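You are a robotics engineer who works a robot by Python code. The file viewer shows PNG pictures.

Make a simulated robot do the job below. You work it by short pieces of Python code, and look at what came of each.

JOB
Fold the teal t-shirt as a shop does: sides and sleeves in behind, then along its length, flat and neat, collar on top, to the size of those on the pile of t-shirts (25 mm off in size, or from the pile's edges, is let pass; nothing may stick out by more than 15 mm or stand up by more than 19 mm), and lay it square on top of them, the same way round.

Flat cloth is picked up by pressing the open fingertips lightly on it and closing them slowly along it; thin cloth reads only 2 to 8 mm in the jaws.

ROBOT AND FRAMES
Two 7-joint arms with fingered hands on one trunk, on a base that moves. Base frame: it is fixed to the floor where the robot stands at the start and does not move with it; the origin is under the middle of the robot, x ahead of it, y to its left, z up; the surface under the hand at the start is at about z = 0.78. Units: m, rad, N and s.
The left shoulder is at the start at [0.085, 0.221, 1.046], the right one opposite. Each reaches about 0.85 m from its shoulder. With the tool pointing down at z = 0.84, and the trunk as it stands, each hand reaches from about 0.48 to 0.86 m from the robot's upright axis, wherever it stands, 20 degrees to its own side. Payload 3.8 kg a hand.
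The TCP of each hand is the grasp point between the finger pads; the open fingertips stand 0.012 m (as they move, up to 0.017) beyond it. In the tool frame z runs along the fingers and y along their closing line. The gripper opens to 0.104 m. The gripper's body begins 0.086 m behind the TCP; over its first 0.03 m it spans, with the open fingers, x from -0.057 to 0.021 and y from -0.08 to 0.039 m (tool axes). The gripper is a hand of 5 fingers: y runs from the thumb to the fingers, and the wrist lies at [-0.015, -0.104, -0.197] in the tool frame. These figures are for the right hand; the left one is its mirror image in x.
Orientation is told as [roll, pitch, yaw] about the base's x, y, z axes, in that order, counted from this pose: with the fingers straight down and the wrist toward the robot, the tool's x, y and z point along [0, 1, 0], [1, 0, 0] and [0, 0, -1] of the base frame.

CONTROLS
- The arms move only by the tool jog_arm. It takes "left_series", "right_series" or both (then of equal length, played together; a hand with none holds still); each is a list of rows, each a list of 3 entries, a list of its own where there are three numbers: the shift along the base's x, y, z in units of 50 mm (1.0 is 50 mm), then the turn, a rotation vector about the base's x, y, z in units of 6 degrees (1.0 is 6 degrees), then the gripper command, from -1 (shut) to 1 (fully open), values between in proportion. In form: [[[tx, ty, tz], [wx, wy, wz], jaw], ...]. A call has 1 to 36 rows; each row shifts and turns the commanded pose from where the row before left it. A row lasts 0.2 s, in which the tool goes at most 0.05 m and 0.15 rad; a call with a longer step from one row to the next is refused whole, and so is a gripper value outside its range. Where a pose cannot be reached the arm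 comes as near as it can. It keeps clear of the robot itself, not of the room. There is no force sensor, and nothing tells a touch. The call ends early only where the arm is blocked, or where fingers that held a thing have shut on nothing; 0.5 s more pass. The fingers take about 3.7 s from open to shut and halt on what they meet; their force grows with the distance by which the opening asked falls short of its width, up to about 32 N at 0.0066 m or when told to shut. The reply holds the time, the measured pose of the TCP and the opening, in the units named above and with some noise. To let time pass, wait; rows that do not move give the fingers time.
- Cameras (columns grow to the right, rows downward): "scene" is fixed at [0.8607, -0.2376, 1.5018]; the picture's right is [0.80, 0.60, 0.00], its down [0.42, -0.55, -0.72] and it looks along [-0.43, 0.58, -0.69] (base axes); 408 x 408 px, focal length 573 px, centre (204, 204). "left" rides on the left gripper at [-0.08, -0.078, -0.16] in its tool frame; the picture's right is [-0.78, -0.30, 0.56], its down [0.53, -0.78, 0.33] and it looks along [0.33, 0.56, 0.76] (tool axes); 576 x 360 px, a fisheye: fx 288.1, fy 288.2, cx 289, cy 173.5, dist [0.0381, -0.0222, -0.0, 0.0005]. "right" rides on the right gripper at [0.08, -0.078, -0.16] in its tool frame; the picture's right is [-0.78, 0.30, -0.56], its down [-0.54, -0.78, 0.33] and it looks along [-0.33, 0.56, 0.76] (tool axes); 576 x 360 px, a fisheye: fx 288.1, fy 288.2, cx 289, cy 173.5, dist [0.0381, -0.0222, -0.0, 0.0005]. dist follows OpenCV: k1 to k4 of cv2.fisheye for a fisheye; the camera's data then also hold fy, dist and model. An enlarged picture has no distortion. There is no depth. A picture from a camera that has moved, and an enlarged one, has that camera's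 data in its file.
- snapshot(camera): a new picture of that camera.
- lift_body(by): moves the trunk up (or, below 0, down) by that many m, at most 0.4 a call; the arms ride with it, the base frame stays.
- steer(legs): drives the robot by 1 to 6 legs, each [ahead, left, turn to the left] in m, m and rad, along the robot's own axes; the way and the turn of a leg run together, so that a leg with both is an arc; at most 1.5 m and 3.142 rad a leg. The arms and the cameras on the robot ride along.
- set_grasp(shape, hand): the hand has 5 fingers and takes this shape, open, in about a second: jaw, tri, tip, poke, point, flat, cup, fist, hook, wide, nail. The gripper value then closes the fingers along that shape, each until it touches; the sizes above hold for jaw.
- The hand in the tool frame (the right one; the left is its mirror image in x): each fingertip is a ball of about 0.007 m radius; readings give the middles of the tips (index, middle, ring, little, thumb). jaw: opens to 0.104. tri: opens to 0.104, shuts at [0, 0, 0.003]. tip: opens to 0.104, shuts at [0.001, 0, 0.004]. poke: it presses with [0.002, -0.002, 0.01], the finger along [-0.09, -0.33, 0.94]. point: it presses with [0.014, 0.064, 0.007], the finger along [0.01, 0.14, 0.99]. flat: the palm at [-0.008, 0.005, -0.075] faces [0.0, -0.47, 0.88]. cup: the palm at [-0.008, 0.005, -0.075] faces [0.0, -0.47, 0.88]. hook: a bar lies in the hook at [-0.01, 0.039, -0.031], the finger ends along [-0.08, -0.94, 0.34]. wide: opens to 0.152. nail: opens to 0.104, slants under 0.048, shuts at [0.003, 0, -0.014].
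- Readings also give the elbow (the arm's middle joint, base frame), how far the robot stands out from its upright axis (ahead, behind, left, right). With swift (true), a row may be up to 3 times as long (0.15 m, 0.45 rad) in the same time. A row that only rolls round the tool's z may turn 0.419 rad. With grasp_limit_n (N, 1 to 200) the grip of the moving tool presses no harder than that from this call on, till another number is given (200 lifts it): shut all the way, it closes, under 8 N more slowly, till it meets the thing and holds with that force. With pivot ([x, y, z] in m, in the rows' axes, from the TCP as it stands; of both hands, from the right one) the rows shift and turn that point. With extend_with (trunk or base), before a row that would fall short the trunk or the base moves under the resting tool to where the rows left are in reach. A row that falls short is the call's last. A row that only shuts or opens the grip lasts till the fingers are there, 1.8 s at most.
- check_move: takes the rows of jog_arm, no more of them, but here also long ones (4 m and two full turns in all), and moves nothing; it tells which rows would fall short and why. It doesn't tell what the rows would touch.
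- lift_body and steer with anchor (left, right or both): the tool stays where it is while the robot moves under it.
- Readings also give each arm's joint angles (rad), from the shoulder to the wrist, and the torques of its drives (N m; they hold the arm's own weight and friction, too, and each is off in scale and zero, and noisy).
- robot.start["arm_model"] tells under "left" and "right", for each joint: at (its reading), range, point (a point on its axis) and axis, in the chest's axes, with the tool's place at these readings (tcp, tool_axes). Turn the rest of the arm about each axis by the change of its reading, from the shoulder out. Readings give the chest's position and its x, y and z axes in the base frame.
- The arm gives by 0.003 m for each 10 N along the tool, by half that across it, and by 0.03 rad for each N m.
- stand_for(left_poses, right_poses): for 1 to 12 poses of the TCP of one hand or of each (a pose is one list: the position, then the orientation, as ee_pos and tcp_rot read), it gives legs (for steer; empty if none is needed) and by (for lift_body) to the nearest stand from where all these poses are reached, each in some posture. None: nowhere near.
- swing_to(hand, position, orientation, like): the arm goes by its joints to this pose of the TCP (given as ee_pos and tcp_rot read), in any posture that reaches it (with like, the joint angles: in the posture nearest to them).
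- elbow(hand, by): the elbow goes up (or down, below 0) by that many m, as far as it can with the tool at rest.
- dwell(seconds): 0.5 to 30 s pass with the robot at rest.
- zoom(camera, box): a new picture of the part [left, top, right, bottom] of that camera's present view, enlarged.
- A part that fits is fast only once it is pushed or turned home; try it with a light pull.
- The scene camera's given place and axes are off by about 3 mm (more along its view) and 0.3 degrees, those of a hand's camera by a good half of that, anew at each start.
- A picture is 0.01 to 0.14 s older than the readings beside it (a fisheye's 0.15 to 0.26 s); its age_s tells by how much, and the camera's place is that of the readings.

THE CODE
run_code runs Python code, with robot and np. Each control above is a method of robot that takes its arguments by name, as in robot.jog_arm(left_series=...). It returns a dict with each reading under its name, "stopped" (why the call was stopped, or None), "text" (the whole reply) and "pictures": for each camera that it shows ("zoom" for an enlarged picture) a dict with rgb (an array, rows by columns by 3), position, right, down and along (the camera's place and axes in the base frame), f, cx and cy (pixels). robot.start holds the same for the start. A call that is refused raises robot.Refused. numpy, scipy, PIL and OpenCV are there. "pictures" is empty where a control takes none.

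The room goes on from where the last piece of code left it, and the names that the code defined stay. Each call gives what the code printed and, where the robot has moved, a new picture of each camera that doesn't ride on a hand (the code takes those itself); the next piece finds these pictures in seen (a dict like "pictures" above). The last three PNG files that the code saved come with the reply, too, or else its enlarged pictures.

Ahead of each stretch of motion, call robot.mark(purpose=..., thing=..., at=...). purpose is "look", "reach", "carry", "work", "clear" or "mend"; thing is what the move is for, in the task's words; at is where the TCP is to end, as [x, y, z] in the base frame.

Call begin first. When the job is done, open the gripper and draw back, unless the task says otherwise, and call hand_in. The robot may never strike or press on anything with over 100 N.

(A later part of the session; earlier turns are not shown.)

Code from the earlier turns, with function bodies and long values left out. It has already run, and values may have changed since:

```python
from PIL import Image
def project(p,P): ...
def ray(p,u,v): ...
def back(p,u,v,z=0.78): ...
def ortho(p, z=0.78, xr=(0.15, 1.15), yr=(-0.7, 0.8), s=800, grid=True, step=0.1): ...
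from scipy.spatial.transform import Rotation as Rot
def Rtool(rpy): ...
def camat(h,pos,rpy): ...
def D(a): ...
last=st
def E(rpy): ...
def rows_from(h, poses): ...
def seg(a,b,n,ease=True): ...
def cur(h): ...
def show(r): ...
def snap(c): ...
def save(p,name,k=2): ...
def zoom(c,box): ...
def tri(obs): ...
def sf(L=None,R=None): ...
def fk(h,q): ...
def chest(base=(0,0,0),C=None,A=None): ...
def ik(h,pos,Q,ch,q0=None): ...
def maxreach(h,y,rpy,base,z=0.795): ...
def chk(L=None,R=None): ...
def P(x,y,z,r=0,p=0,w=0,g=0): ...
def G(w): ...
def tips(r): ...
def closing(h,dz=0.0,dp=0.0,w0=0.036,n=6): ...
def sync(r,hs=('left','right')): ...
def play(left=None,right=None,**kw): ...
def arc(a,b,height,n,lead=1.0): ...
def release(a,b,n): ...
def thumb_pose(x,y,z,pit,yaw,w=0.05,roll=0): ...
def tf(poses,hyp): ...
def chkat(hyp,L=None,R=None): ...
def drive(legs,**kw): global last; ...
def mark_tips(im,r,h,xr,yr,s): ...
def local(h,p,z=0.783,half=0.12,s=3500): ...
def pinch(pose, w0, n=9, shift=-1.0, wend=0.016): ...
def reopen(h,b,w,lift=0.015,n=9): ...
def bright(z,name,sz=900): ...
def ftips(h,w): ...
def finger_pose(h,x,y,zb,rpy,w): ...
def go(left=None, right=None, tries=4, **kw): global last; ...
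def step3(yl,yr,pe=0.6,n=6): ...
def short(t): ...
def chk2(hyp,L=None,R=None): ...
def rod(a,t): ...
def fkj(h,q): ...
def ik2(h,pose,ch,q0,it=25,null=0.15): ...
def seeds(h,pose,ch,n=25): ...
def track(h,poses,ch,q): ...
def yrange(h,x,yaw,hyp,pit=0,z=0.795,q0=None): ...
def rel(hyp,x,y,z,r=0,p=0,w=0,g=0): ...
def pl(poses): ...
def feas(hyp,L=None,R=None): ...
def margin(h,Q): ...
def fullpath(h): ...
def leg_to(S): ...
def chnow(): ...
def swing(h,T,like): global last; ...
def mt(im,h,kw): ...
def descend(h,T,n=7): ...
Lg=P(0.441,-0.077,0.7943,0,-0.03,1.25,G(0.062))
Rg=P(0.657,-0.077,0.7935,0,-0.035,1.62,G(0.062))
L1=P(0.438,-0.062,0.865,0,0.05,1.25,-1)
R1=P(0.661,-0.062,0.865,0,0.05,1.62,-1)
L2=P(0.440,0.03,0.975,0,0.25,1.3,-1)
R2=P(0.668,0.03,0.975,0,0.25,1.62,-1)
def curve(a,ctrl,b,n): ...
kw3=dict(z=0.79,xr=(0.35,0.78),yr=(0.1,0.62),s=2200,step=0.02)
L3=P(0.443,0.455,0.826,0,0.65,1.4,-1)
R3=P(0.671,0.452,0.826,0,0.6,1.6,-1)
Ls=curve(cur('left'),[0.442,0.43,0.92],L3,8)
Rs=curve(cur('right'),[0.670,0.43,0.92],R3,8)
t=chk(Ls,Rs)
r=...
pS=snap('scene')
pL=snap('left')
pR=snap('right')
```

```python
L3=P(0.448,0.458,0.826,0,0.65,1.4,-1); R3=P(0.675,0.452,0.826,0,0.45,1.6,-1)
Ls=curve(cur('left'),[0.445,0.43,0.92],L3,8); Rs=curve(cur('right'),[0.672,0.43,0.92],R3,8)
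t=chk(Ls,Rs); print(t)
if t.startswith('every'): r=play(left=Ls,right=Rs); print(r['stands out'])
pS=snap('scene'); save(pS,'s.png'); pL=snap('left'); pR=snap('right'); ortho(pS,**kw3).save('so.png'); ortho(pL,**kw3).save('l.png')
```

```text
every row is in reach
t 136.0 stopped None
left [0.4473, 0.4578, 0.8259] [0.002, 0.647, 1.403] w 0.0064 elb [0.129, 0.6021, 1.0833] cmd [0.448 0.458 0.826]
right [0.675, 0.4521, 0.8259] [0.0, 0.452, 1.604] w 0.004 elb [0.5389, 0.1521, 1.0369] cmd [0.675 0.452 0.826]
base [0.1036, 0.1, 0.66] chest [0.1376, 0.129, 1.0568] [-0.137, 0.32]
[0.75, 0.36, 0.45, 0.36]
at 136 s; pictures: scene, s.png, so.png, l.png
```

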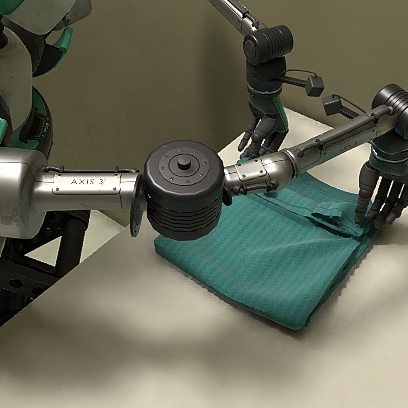

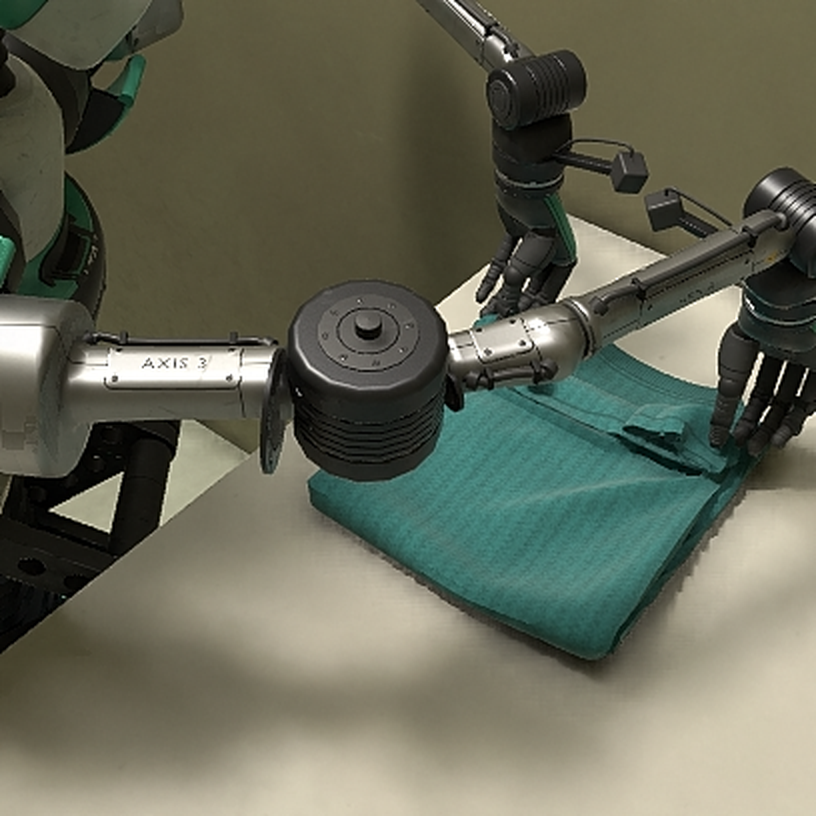

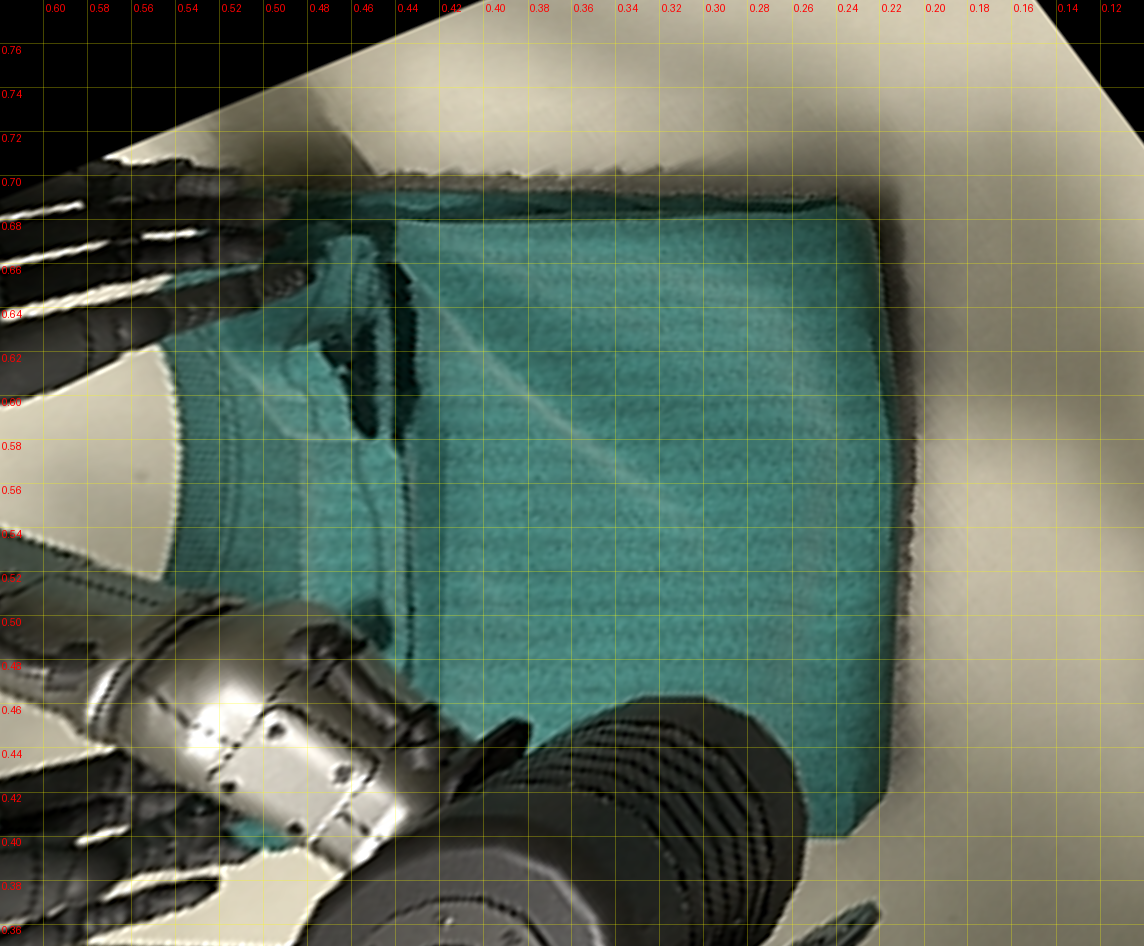

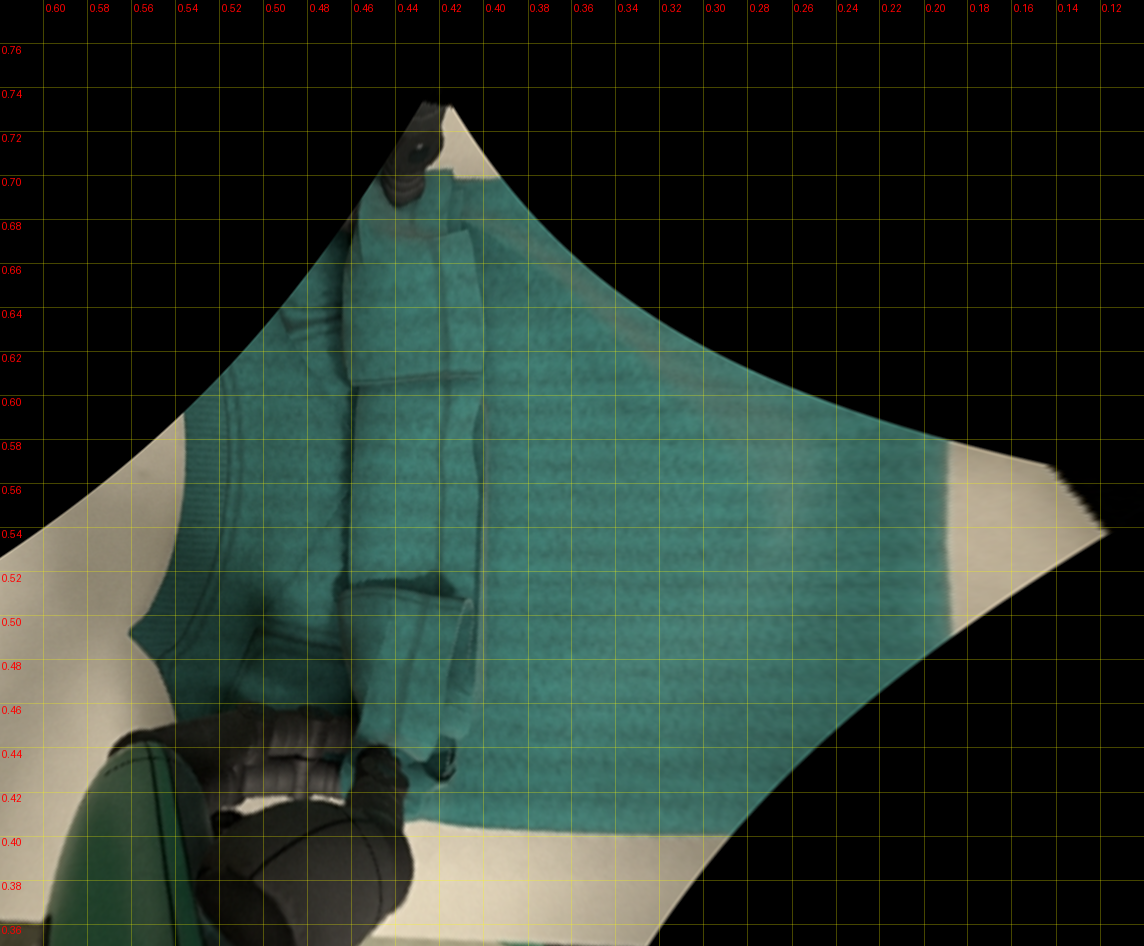

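```python
robot.mark(purpose='clear',thing='hem of the teal t-shirt',at=[0.66,0.43,0.85])
L5=thumb_pose(0.455,0.415,0.848,0.15,1.4,0.05); R5=thumb_pose(0.665,0.412,0.848,0.1,1.6,0.05)
def release2(a,b,n,hold=3):
    ws=np.linspace(0.02,(b[2]+1)*0.052,n); s=[a]*hold+seg(a,b,n-hold)
    return [(p,R,G(w)) for (p,R,_),w in zip(s,ws)]
Ls=release2(cur('left'),L5,8); Rs=release2(cur('right'),R5,8); print(chk(Ls,Rs))
r=go(left=Ls,right=Rs); tips(r)
pS=snap('scene'); pL=snap('left'); pR=snap('right'); save(pL,'l.png'); save(pR,'r.png')
zs=zoom('scene',[230,140,400,310]); bright(zs,'s.png',1000)
```

```text
every row is in reach
t 139.7 stopped None
left [0.4607, 0.4466, 0.8456] [-0.003, 0.15, 1.4] w 0.049 elb [0.1758, 0.569, 1.131] cmd [0.4605 0.4466 0.8462]
right [0.6645, 0.4432, 0.8481] [0.003, 0.103, 1.604] w 0.0482 elb [0.5881, 0.0469, 1.019] cmd [0.6641 0.4441 0.8478]
base [0.1036, 0.1, 0.66] chest [0.1379, 0.1298, 1.0561] [-0.137, 0.32]
left tips [[-0.0055, 0.0307, 0.0043], [0.0111, 0.0318, 0.0036], [0.0281, 0.033, 0.0], [0.0431, 0.035, -0.0114], [0.0, -0.0334, 0.0034]] tq [12.67, 0.76, 6.26, -1.43, -0.49, -0.22, 0.02]
right tips [[0.0061, 0.0315, 0.0039], [-0.0109, 0.0328, 0.0037], [-0.0283, 0.0315, -0.0002], [-0.0422, 0.0337, -0.0122], [-0.0011, -0.0325, 0.0031]] tq [18.81, -0.36, 8.71, 1.78, 0.25, 0.47, -0.04]
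at 140 s; pictures: scene, l.png, r.png, s.png
```

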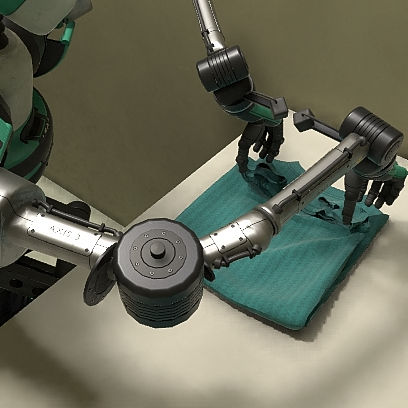

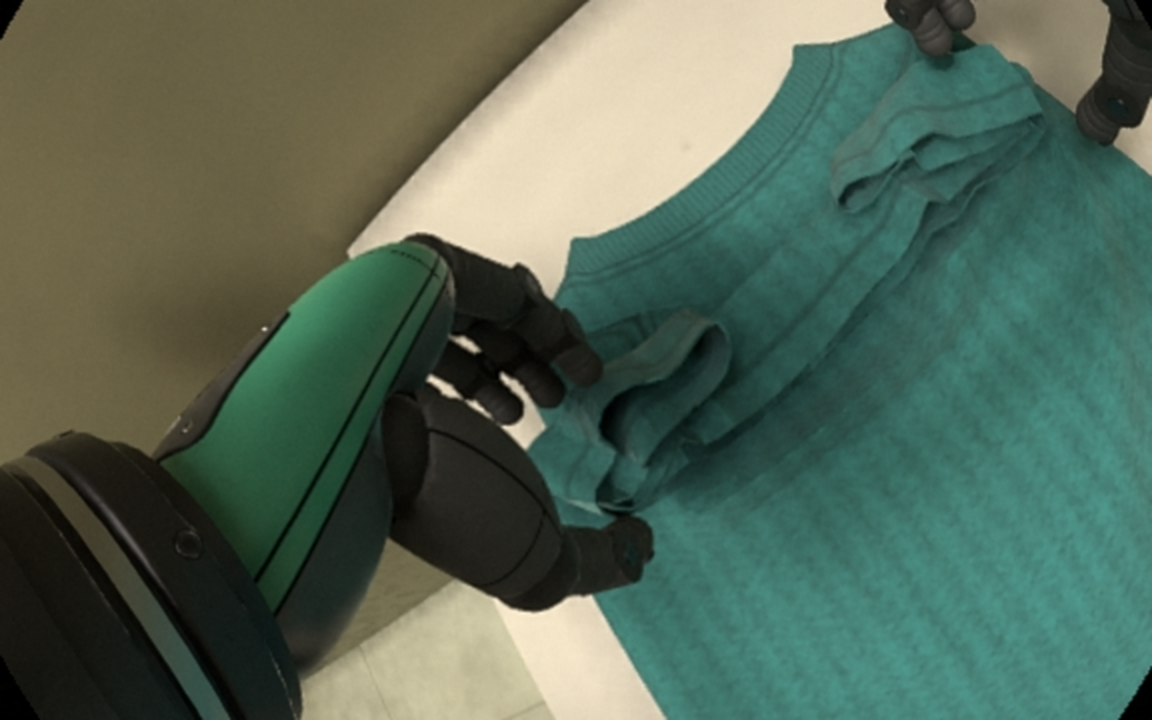

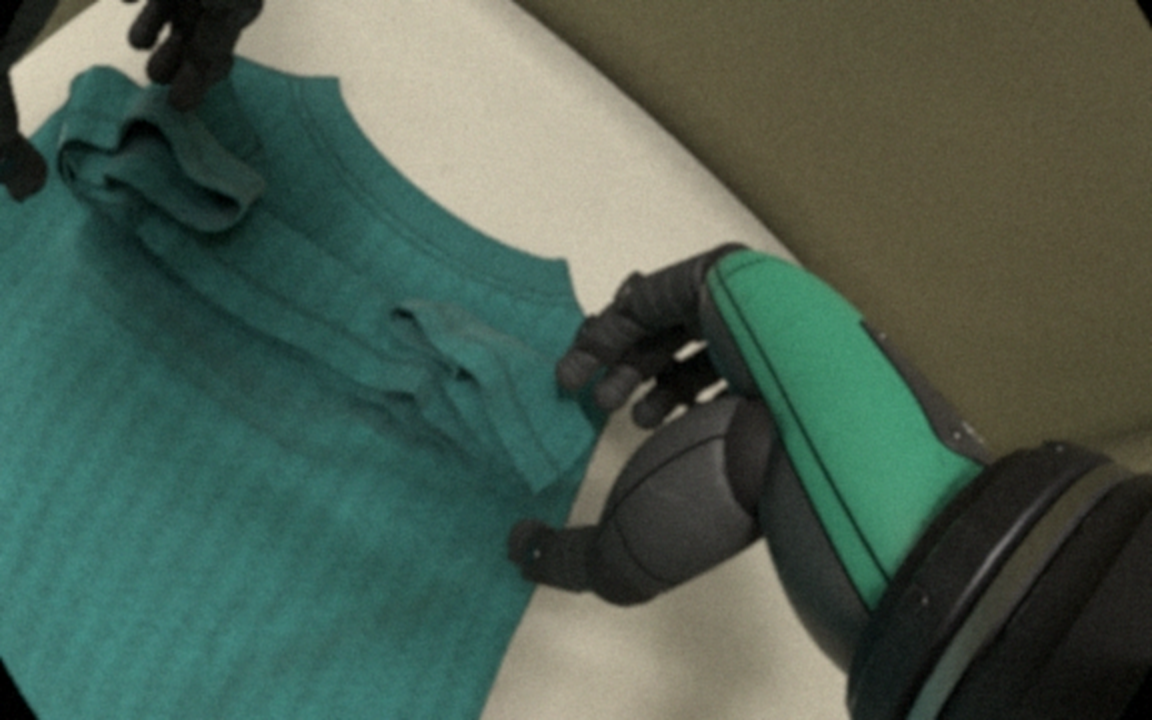

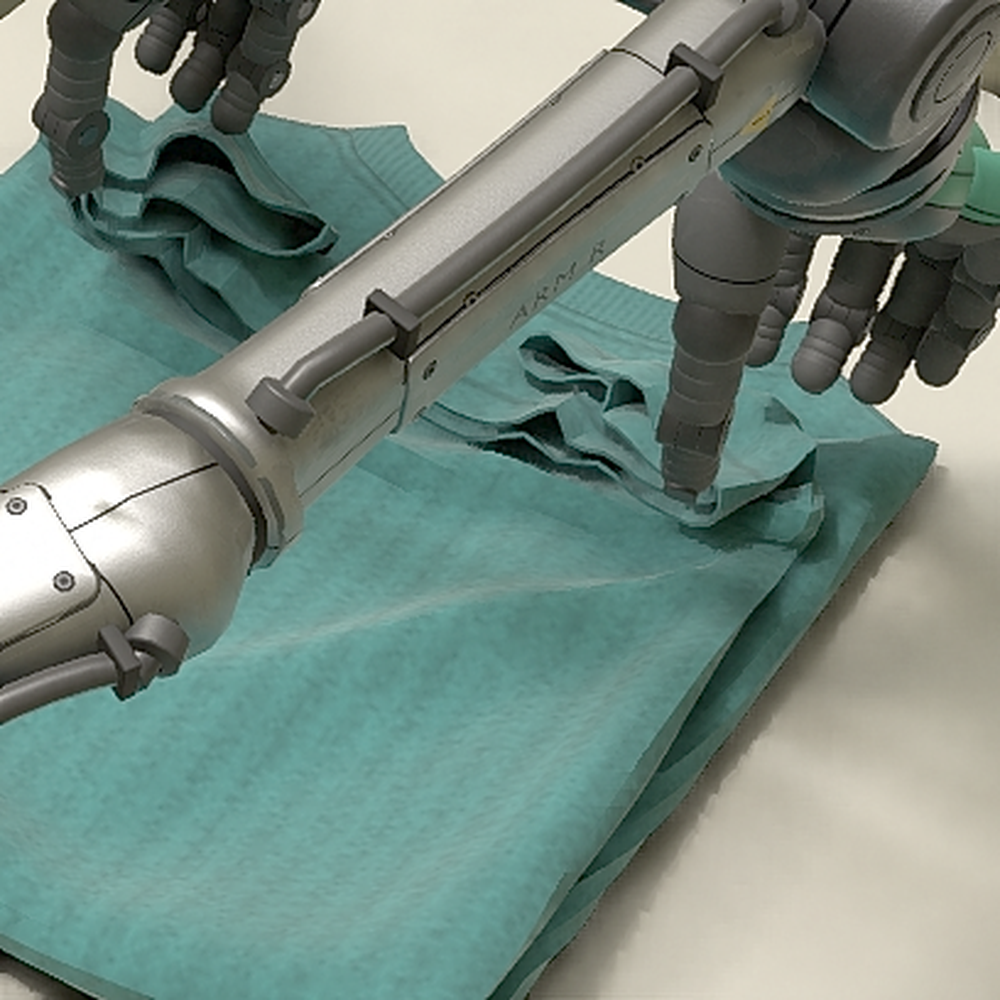

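```python
k=408/1000
cl=[back(pL,572/2,239/2,0.783),back(pL,794/2,45/2,0.783)]
cr=[back(pR,339/2,77/2,0.783),back(pR,567/2,258/2,0.783)]
cs=[back(zs,405*k,126*k,0.783)]
print(cl,cr,cs)
pR2=dict(pR); pR2['position']=pR['position']+np.mean(cl,0)-np.mean(cr,0)
zs2=dict(zs); zs2['position']=zs['position']+cl[0]-cs[0]
print('near flap arch',tri([(pL,610/2,400/2),(zs2,170*k,137*k)]))
print('near flap tip',tri([(pL,722/2,322/2),(pR2,250/2,200/2),(zs2,333*k,228*k)]))
print('near corner',tri([(pL,612/2,510/2),(pR2,60/2,165/2)]))
print('far flap tip',tri([(pL,840/2,203/2),(pR2,393/2,313/2),(zs2,523*k,342*k)]))
print('far corner',tri([(pL,1042/2,113/2),(pR2,538/2,493/2),(zs2,705*k,522*k)]))
print('base edge kink',tri([(pL,688/2,447/2),(pR2,143/2,232/2),(zs2,188*k,237*k)]))
print('base edge kink2',tri([(pL,935/2,200/2),(pR2,405/2,395/2),(zs2,552*k,410*k)]))
print('far shoulder',tri([(pR2,612/2,395/2),(zs2,937*k,442*k)]))
```

```text
[array([0.4906, 0.564 , 0.783 ]), array([0.6425, 0.556 , 0.783 ])] [array([0.4998, 0.5628, 0.783 ]), array([0.65  , 0.5579, 0.783 ])] [array([0.4854, 0.5724, 0.783 ])]
near flap arch (array([0.469 , 0.4572, 0.8368]), [0.0059, 0.0059])
near flap tip (array([0.5202, 0.4588, 0.828 ]), [0.002, 0.0028, 0.0009])
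near corner (array([0.4449, 0.4319, 0.8186]), [0.0011, 0.0011])
far flap tip (array([0.5844, 0.4662, 0.8102]), [0.0006, 0.0006, 0.0002])
far corner (array([0.6657, 0.4316, 0.8156]), [0.0025, 0.0033, 0.0052])
base edge kink (array([0.4871, 0.4322, 0.8216]), [0.0036, 0.0057, 0.0023])
base edge kink2 (array([0.6065, 0.4396, 0.8161]), [0.002, 0.003, 0.0011])
far shoulder (array([0.6956, 0.5075, 0.7953]), [0.0072, 0.0072])
at 140 s; pictures: none, as the robot has not moved
```

```python
a=thumb_pose(0.461,0.412,0.813,-0.28,1.45,0.05); b=thumb_pose(0.463,0.47,0.8115,-0.28,1.45,0.05); c=thumb_pose(0.463,0.535,0.808,-0.28,1.45,0.05); d=thumb_pose(0.463,0.53,0.875,-0.2,1.4,0.05)
Ls=seg(cur('left'),a,4)+seg(a,b,5,False)+seg(b,c,5,False)+seg(c,d,3)
a=thumb_pose(0.657,0.411,0.8125,-0.28,1.6,0.05); b=thumb_pose(0.659,0.47,0.811,-0.28,1.6,0.05); c=thumb_pose(0.660,0.53,0.808,-0.3,1.6,0.05); d=thumb_pose(0.660,0.52,0.875,-0.25,1.6,0.05)
Rs=seg(cur('right'),a,4)+seg(a,b,5,False)+seg(b,c,5,False)+seg(c,d,3)
t=chk(Ls,Rs); print(t)
if t.startswith('every'):
    robot.mark(purpose='work',thing='teal t-shirt: stroke the hem flat',at=list(c[0]))
    r=go(left=Ls,right=Rs)
pS=snap('scene'); pL=snap('left'); pR=snap('right'); save(pL,'l.png'); save(pR,'r.png')
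zs=zoom('scene',[140,100,408,368]); bright(zs,'s.png',1000)
```

```text
every row is in reach
t 143.6 stopped None
left [0.4679, 0.5604, 0.884] [0.0, -0.197, 1.398] w 0.0492 elb [0.1531, 0.5669, 1.1648] cmd [0.4682 0.5603 0.8843]
right [0.6591, 0.5506, 0.8858] [0.0, -0.246, 1.602] w 0.0484 elb [0.5709, 0.0929, 1.0099] cmd [0.6591 0.5503 0.8858]
base [0.1036, 0.1, 0.66] chest [0.1376, 0.1294, 1.0567] [-0.137, 0.32]
at 144 s; pictures: scene, l.png, r.png, s.png
```

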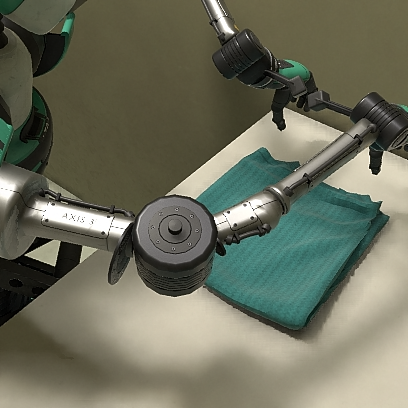

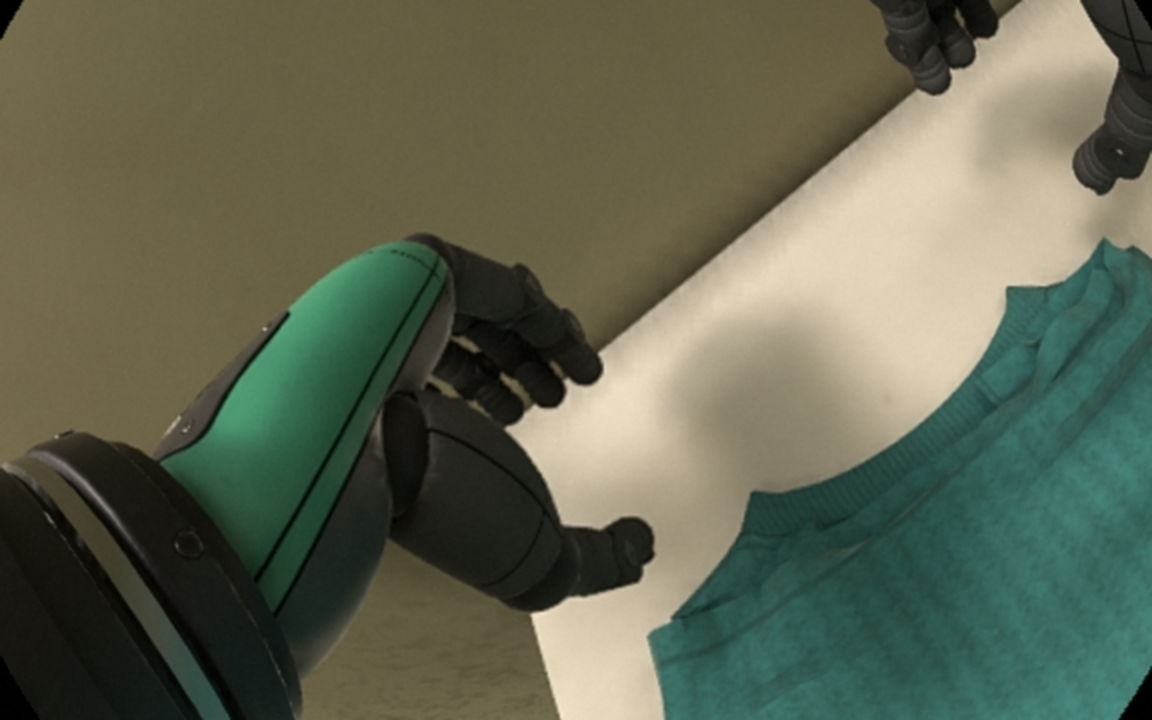

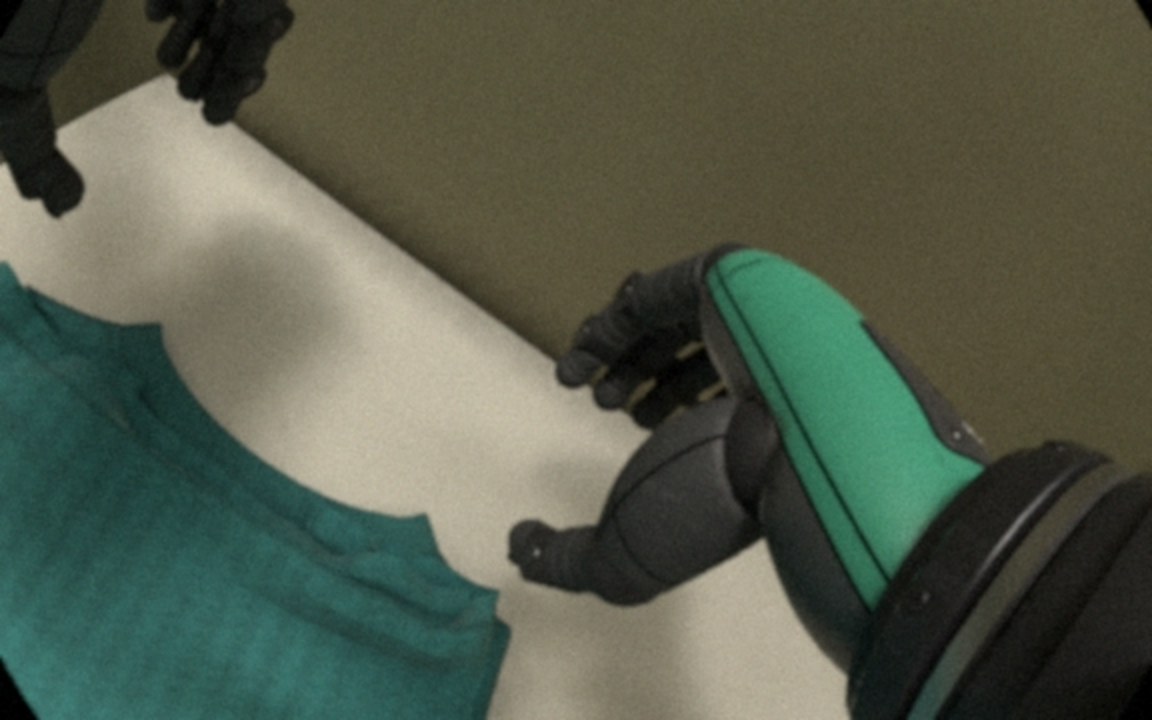

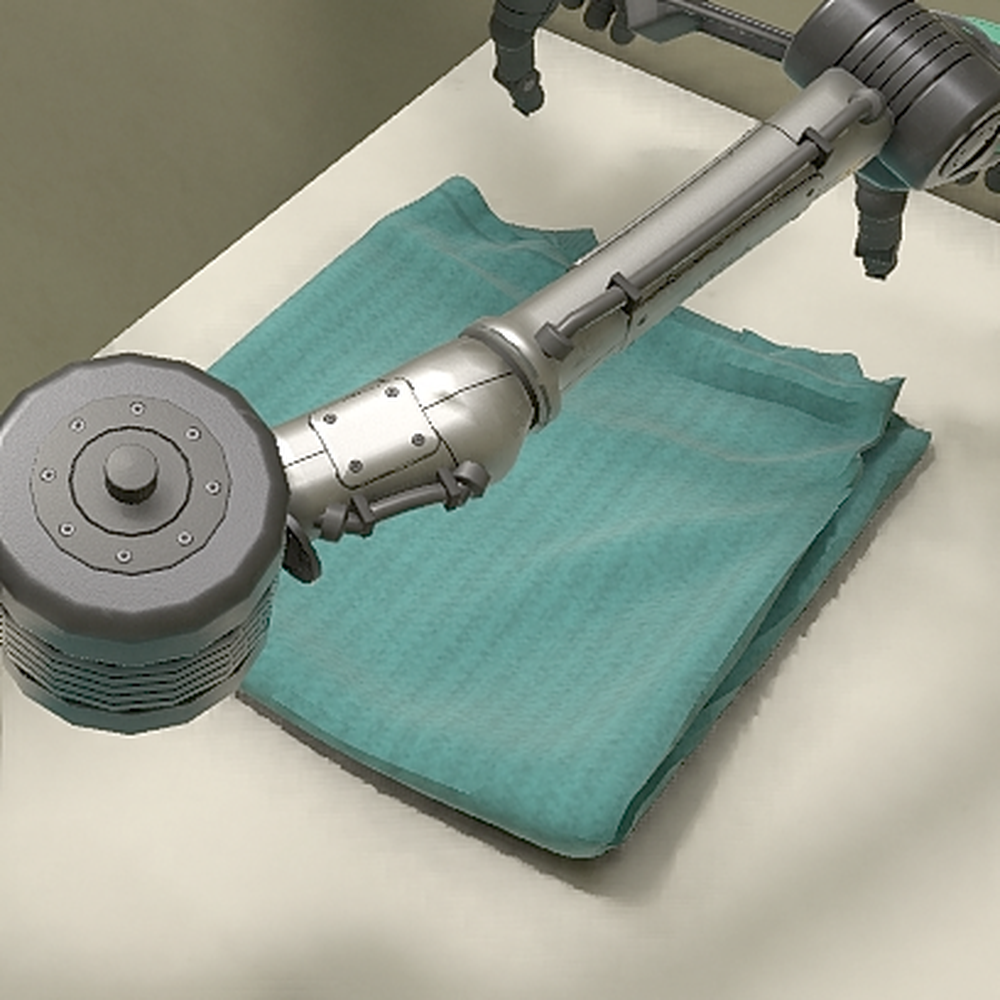

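```python
k=408/1000
cl=[back(pL,751/2,492/2,0.783),back(pL,1006/2,287/2,0.783)]
cr=[back(pR,162/2,324/2,0.783),back(pR,428/2,514/2,0.783)]
print(cl,cr)
pR2=dict(pR); pR2['position']=pR['position']+np.mean(cl,0)-np.mean(cr,0)
zs2=dict(zs); zs2['position']=zs['position']+np.array([0.004,-0.008,0])
print('hem near',tri([(pL,647/2,636/2),(zs2,455*k,176*k)]))
print('hem far',tri([(pL,1104/2,238/2),(pR2,498/2,591/2),(zs2,905*k,378*k)]))
print('shoulder far',tri([(pR2,511/2,627/2),(zs2,931*k,432*k)]))
kw3=dict(z=0.797,xr=(0.35,0.78),yr=(0.15,0.62),s=2200,step=0.02)
ortho(zs2,**kw3).save('so.png')
a=np.array(ortho(pL,**kw3)); b=np.array(ortho(pR2,**kw3)); Image.fromarray(np.hstack([a[:,:520],b[:,:520]])).save('l.png')
```

```text
[array([0.4901, 0.5637, 0.783 ]), array([0.6429, 0.5557, 0.783 ])] [array([0.4995, 0.5661, 0.783 ]), array([0.6522, 0.5596, 0.783 ])]
hem near (array([0.4289, 0.5202, 0.8176]), [0.0001, 0.0001])
hem far (array([0.6766, 0.5244, 0.8115]), [0.0009, 0.0011, 0.0006])
shoulder far (array([0.6968, 0.5199, 0.7914]), [0.0002, 0.0002])
at 144 s; pictures: so.png, l.png
```

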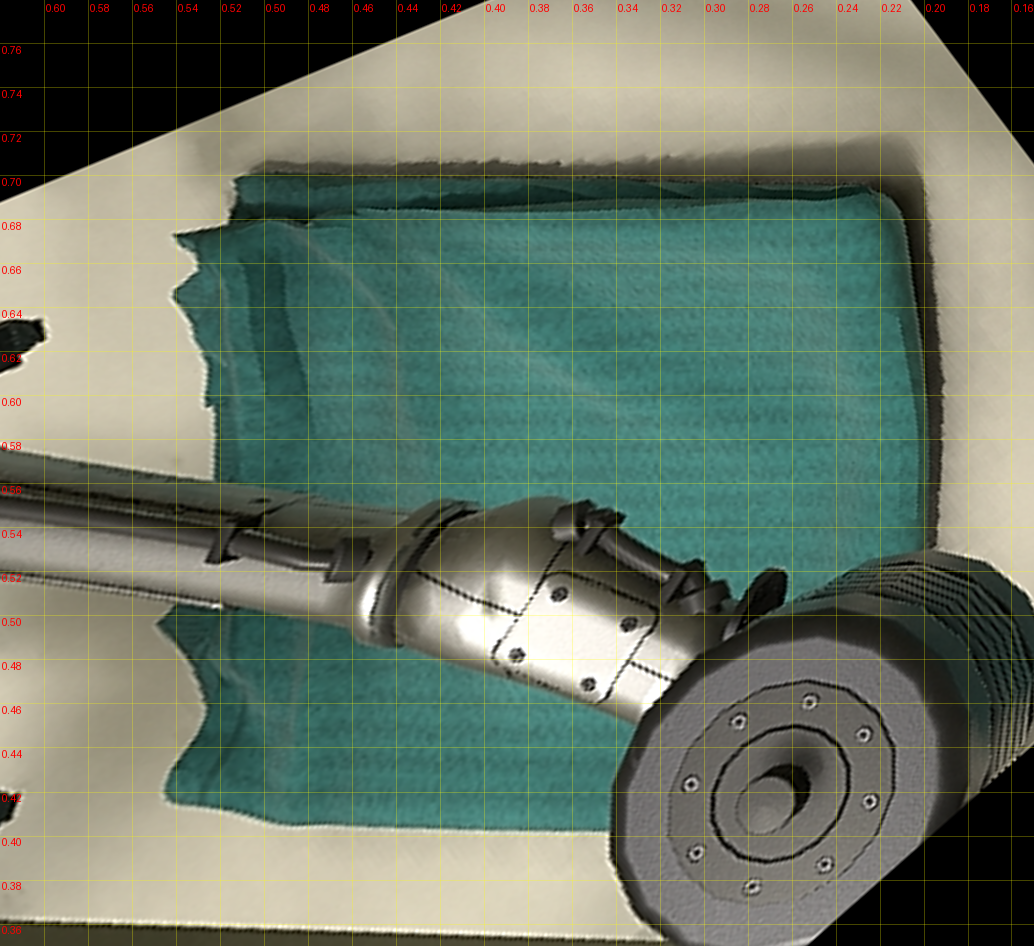

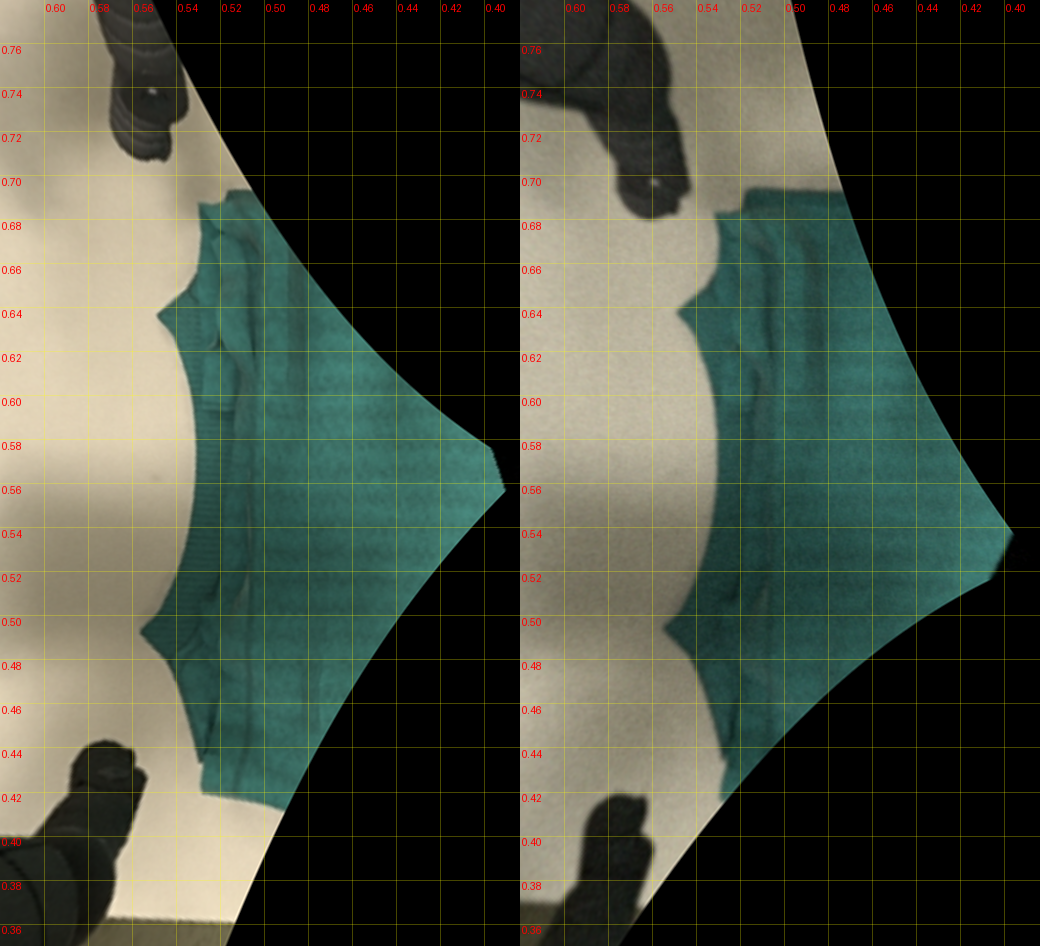

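```python
S3=(0.18,-0.07,-0.22)
def from_stand(pose,S):   # pose wanted in the world when standing at S -> same pose relative to the robot as it stands now
    return tf([pose],S)[0]
for yl in [1.25,1.1,0.95]:
  for pt in [0,-0.3,-0.5]:
    Lg=P(0.452,0.213,0.797,0,-0.2,yl); Rg=P(0.662,0.218,0.797,0,-0.2,1.6)
    Lt=from_stand(P(0.60,-0.296,1.23,0,pt,yl-1.571),S3); Rt=from_stand(P(0.60,-0.506,1.23,0,pt,0.03),S3)
    Le=from_stand(P(0.905,-0.296,0.845,0,-0.25,yl-1.571),S3); Re=from_stand(P(0.905,-0.506,0.845,0,-0.25,0.03),S3)
    L=[P(0.452,0.225,0.86,0,-0.1,yl),Lg,P(0.452,0.27,0.95,0,0,yl),P(0.46,0.30,1.12,0,pt/2,yl),Lt,Le]
    R=[P(0.662,0.228,0.86,0,-0.1,1.6),Rg,P(0.662,0.27,0.95,0,0,1.6),P(0.67,0.30,1.12,0,pt/2,1.6),Rt,Re]
    print(yl,pt,short(chk(L,R)))
```

```text
1.25 0 OK
1.25 -0.3 OK
1.25 -0.5 OK
1.1 0 OK
1.1 -0.3 OK
1.1 -0.5 OK
0.95 0 OK
0.95 -0.3 OK
0.95 -0.5 OK
at 144 s; pictures: scene
```

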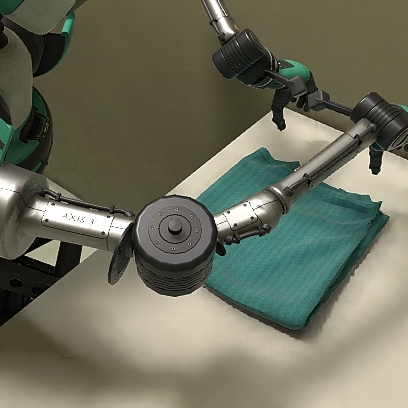

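```python
Lh=P(0.452,0.212,0.85,0,-0.15,1.3,G(0.038)); Rh=P(0.668,0.220,0.85,0,-0.15,1.6,G(0.038))
Ls=seg(cur('left'),Lh,10); Rs=seg(cur('right'),Rh,10); t=chk(Ls,Rs); print(t)
if t.startswith('every'):
    robot.mark(purpose='reach',thing='folded edge of the teal t-shirt',at=[0.668,0.22,0.797])
    r=play(left=Ls,right=Rs); tips(r)
pS=snap('scene'); pL=snap('left'); pR=snap('right'); save(pL,'l.png'); save(pR,'r.png'); save(pS,'s.png')
```

```text
every row is in reach
t 146.1 stopped None
left [0.4516, 0.212, 0.8492] [0.005, -0.15, 1.3] w 0.04 elb [0.311, 0.394, 1.11] cmd [0.452 0.212 0.85 ]
right [0.6683, 0.2198, 0.85] [-0.003, -0.153, 1.601] w 0.0392 elb [0.532, -0.205, 1.029] cmd [0.668 0.22  0.85 ]
base [0.1036, 0.1, 0.66] chest [0.1371, 0.1292, 1.058] [-0.137, 0.32]
left tips [[-0.0066, 0.0258, 0.0044], [0.0112, 0.0261, 0.0032], [0.0276, 0.0271, 0.0], [0.0432, 0.0287, -0.0125], [0.0005, -0.0265, 0.0032]] tq [8.79, 2.85, 6.21, -0.27, -0.47, -0.61, 0.0]
right tips [[0.0058, 0.0263, 0.0039], [-0.011, 0.0261, 0.0026], [-0.0277, 0.0268, 0.0011], [-0.0431, 0.0289, -0.0123], [-0.0003, -0.0271, 0.003]] tq [11.07, 2.59, 8.73, 1.03, 0.3, 0.54, 0.05]
at 146 s; pictures: scene, l.png, r.png, s.png
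```

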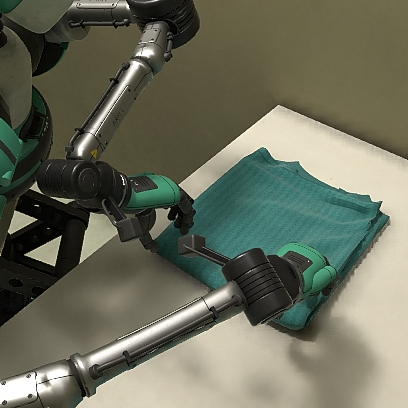

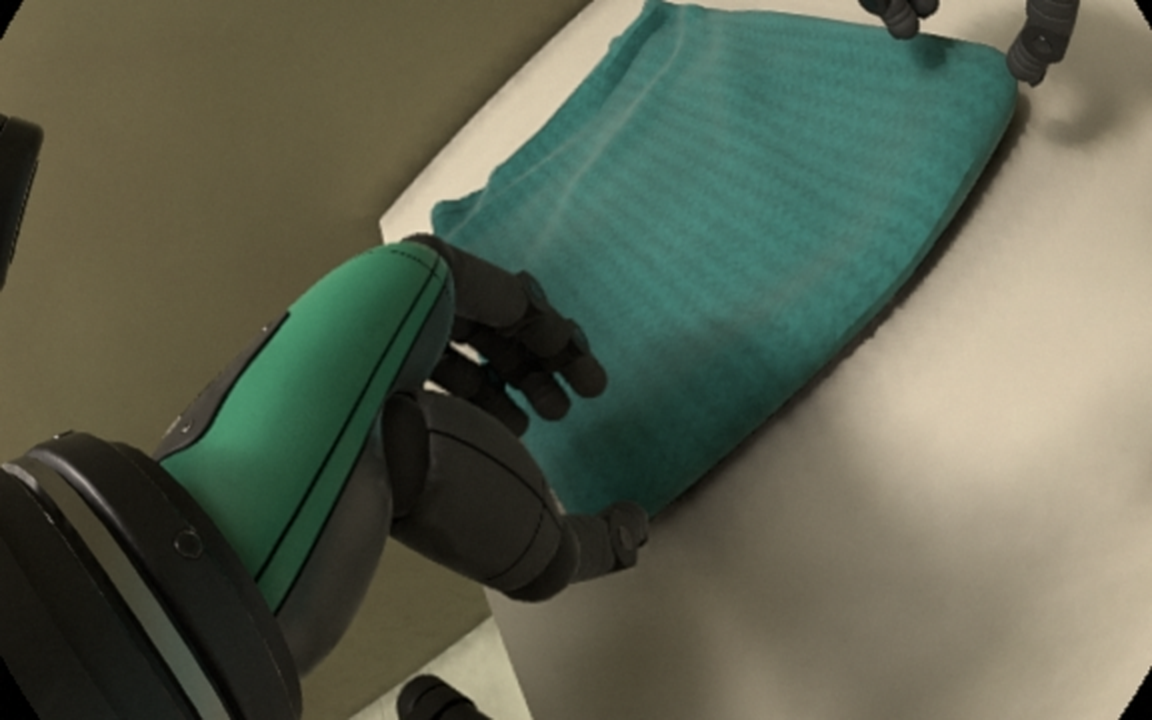

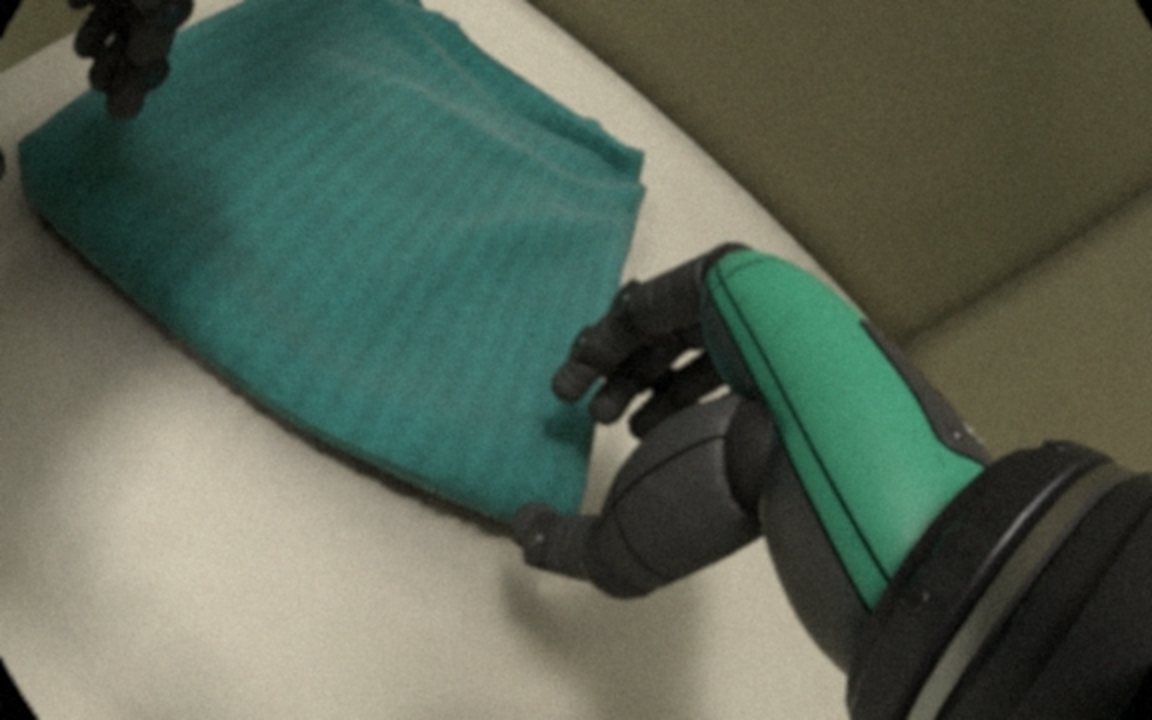

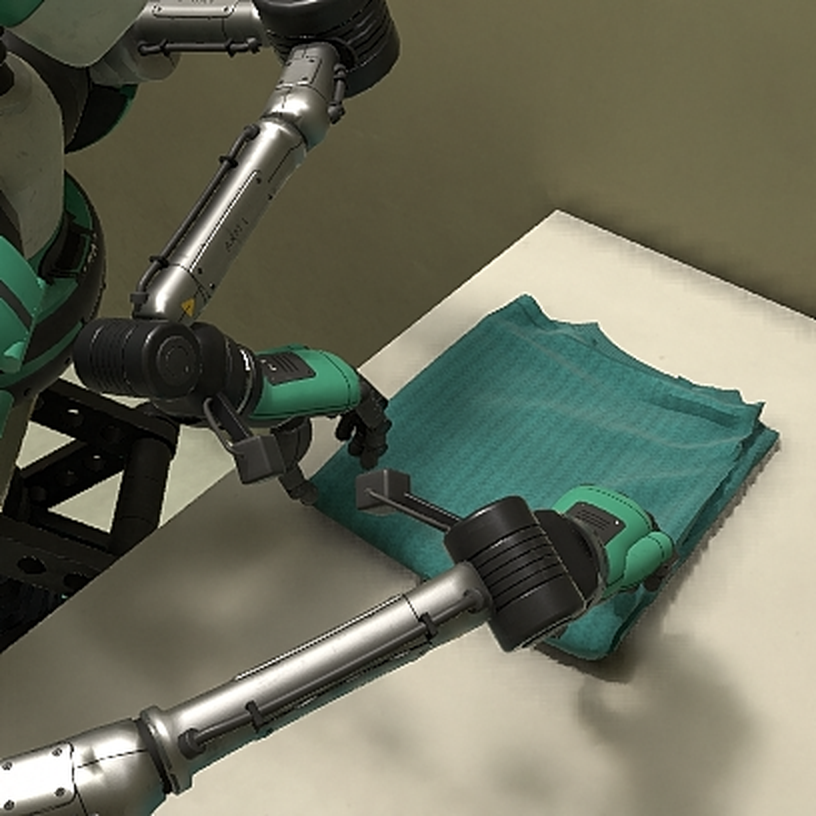

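```python
kw4=dict(z=0.792,xr=(0.38,0.74),yr=(0.14,0.32),s=3000,step=0.02)
a=np.array(mt(ortho(pL,**kw4),'left',kw4)); b=np.array(mt(ortho(pR,**kw4),'right',kw4)); Image.fromarray(np.hstack([a,b])).save('l.png')
bright(zoom('right',[0,30,130,160]),'a.png',800); bright(zoom('left',[420,0,550,130]),'b.png',800)
```

```text
at 146 s; pictures: l.png, a.png, b.png
```

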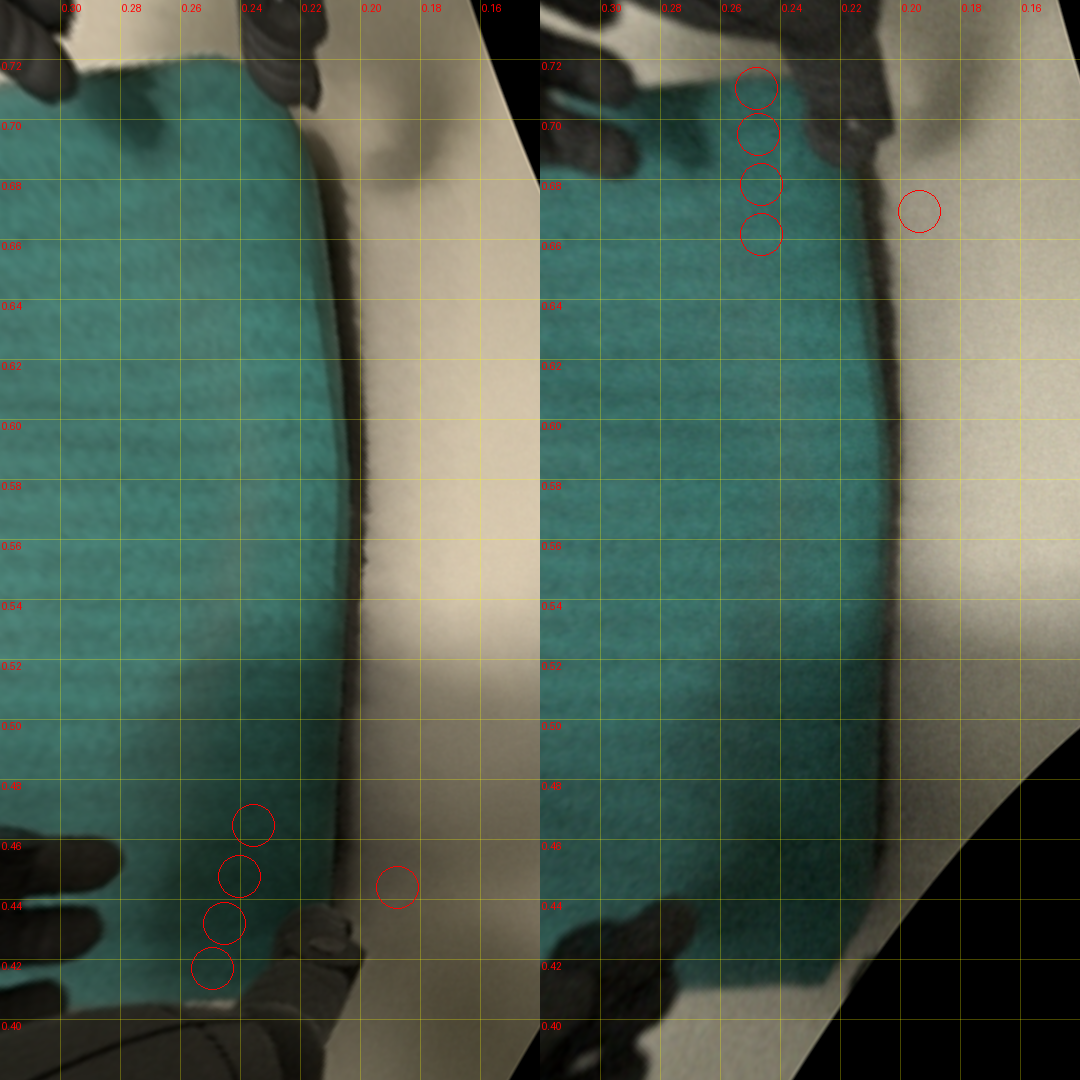

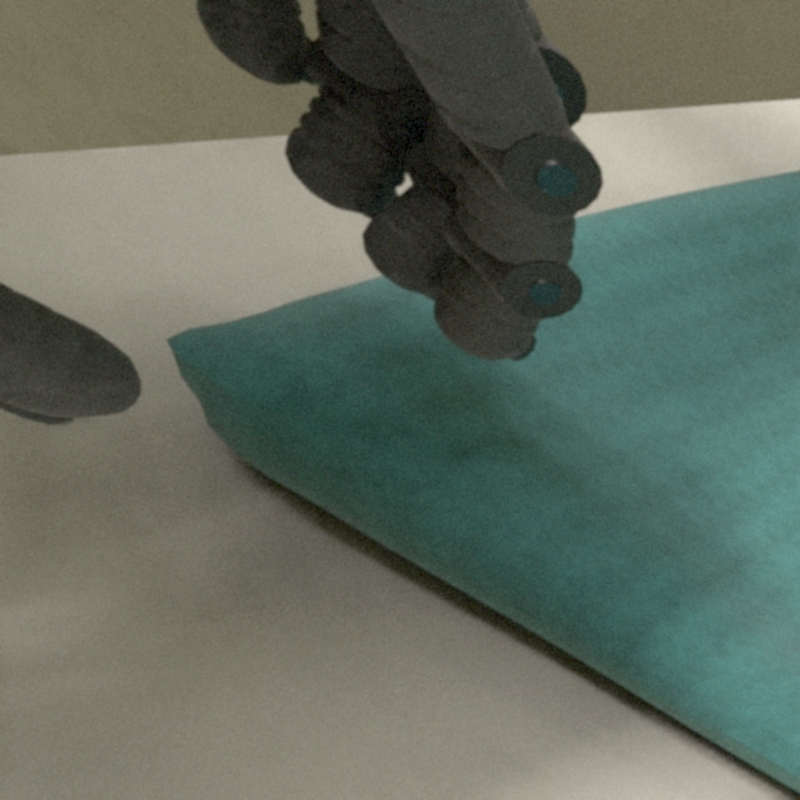

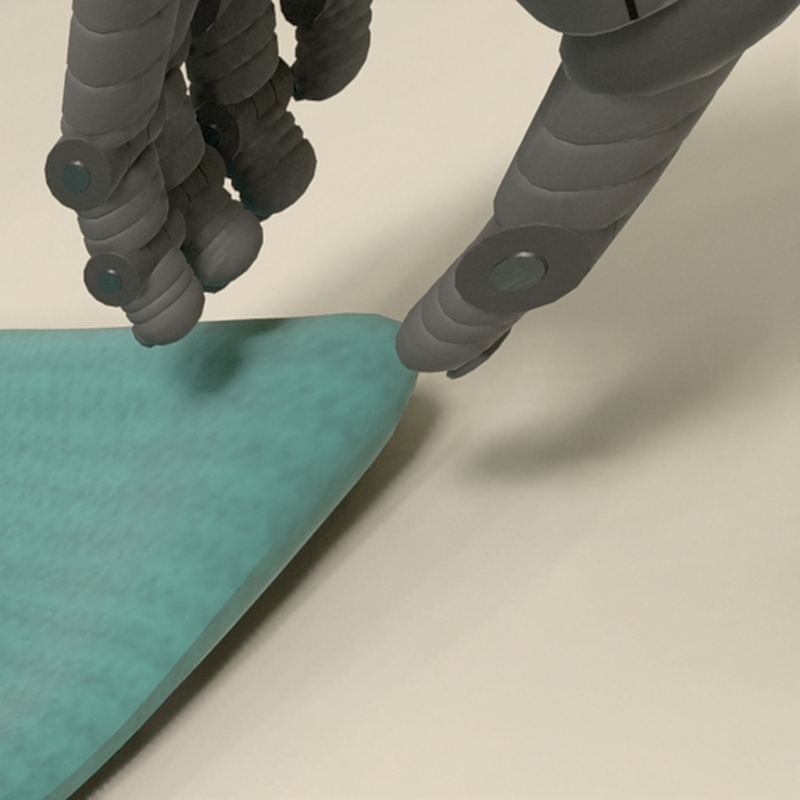

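```python
import inspect
pl=snap('left'); pr=snap('right'); ps=snap('scene')
a=Image.fromarray(pl['rgb']).resize((1152,720),Image.LANCZOS); b=Image.fromarray(pr['rgb']).resize((1152,720),Image.LANCZOS)
im=Image.new('RGB',(1152,1440)); im.paste(a,(0,0)); im.paste(b,(0,720)); im.save('hands.png')
save(ps,'scene.png',2)
ortho(ps,z=0.795,xr=(0.35,0.8),yr=(0.1,0.65),s=1800,step=0.05).save('o.png')
```

```text
at 146 s; pictures: hands.png, scene.png, o.png
```

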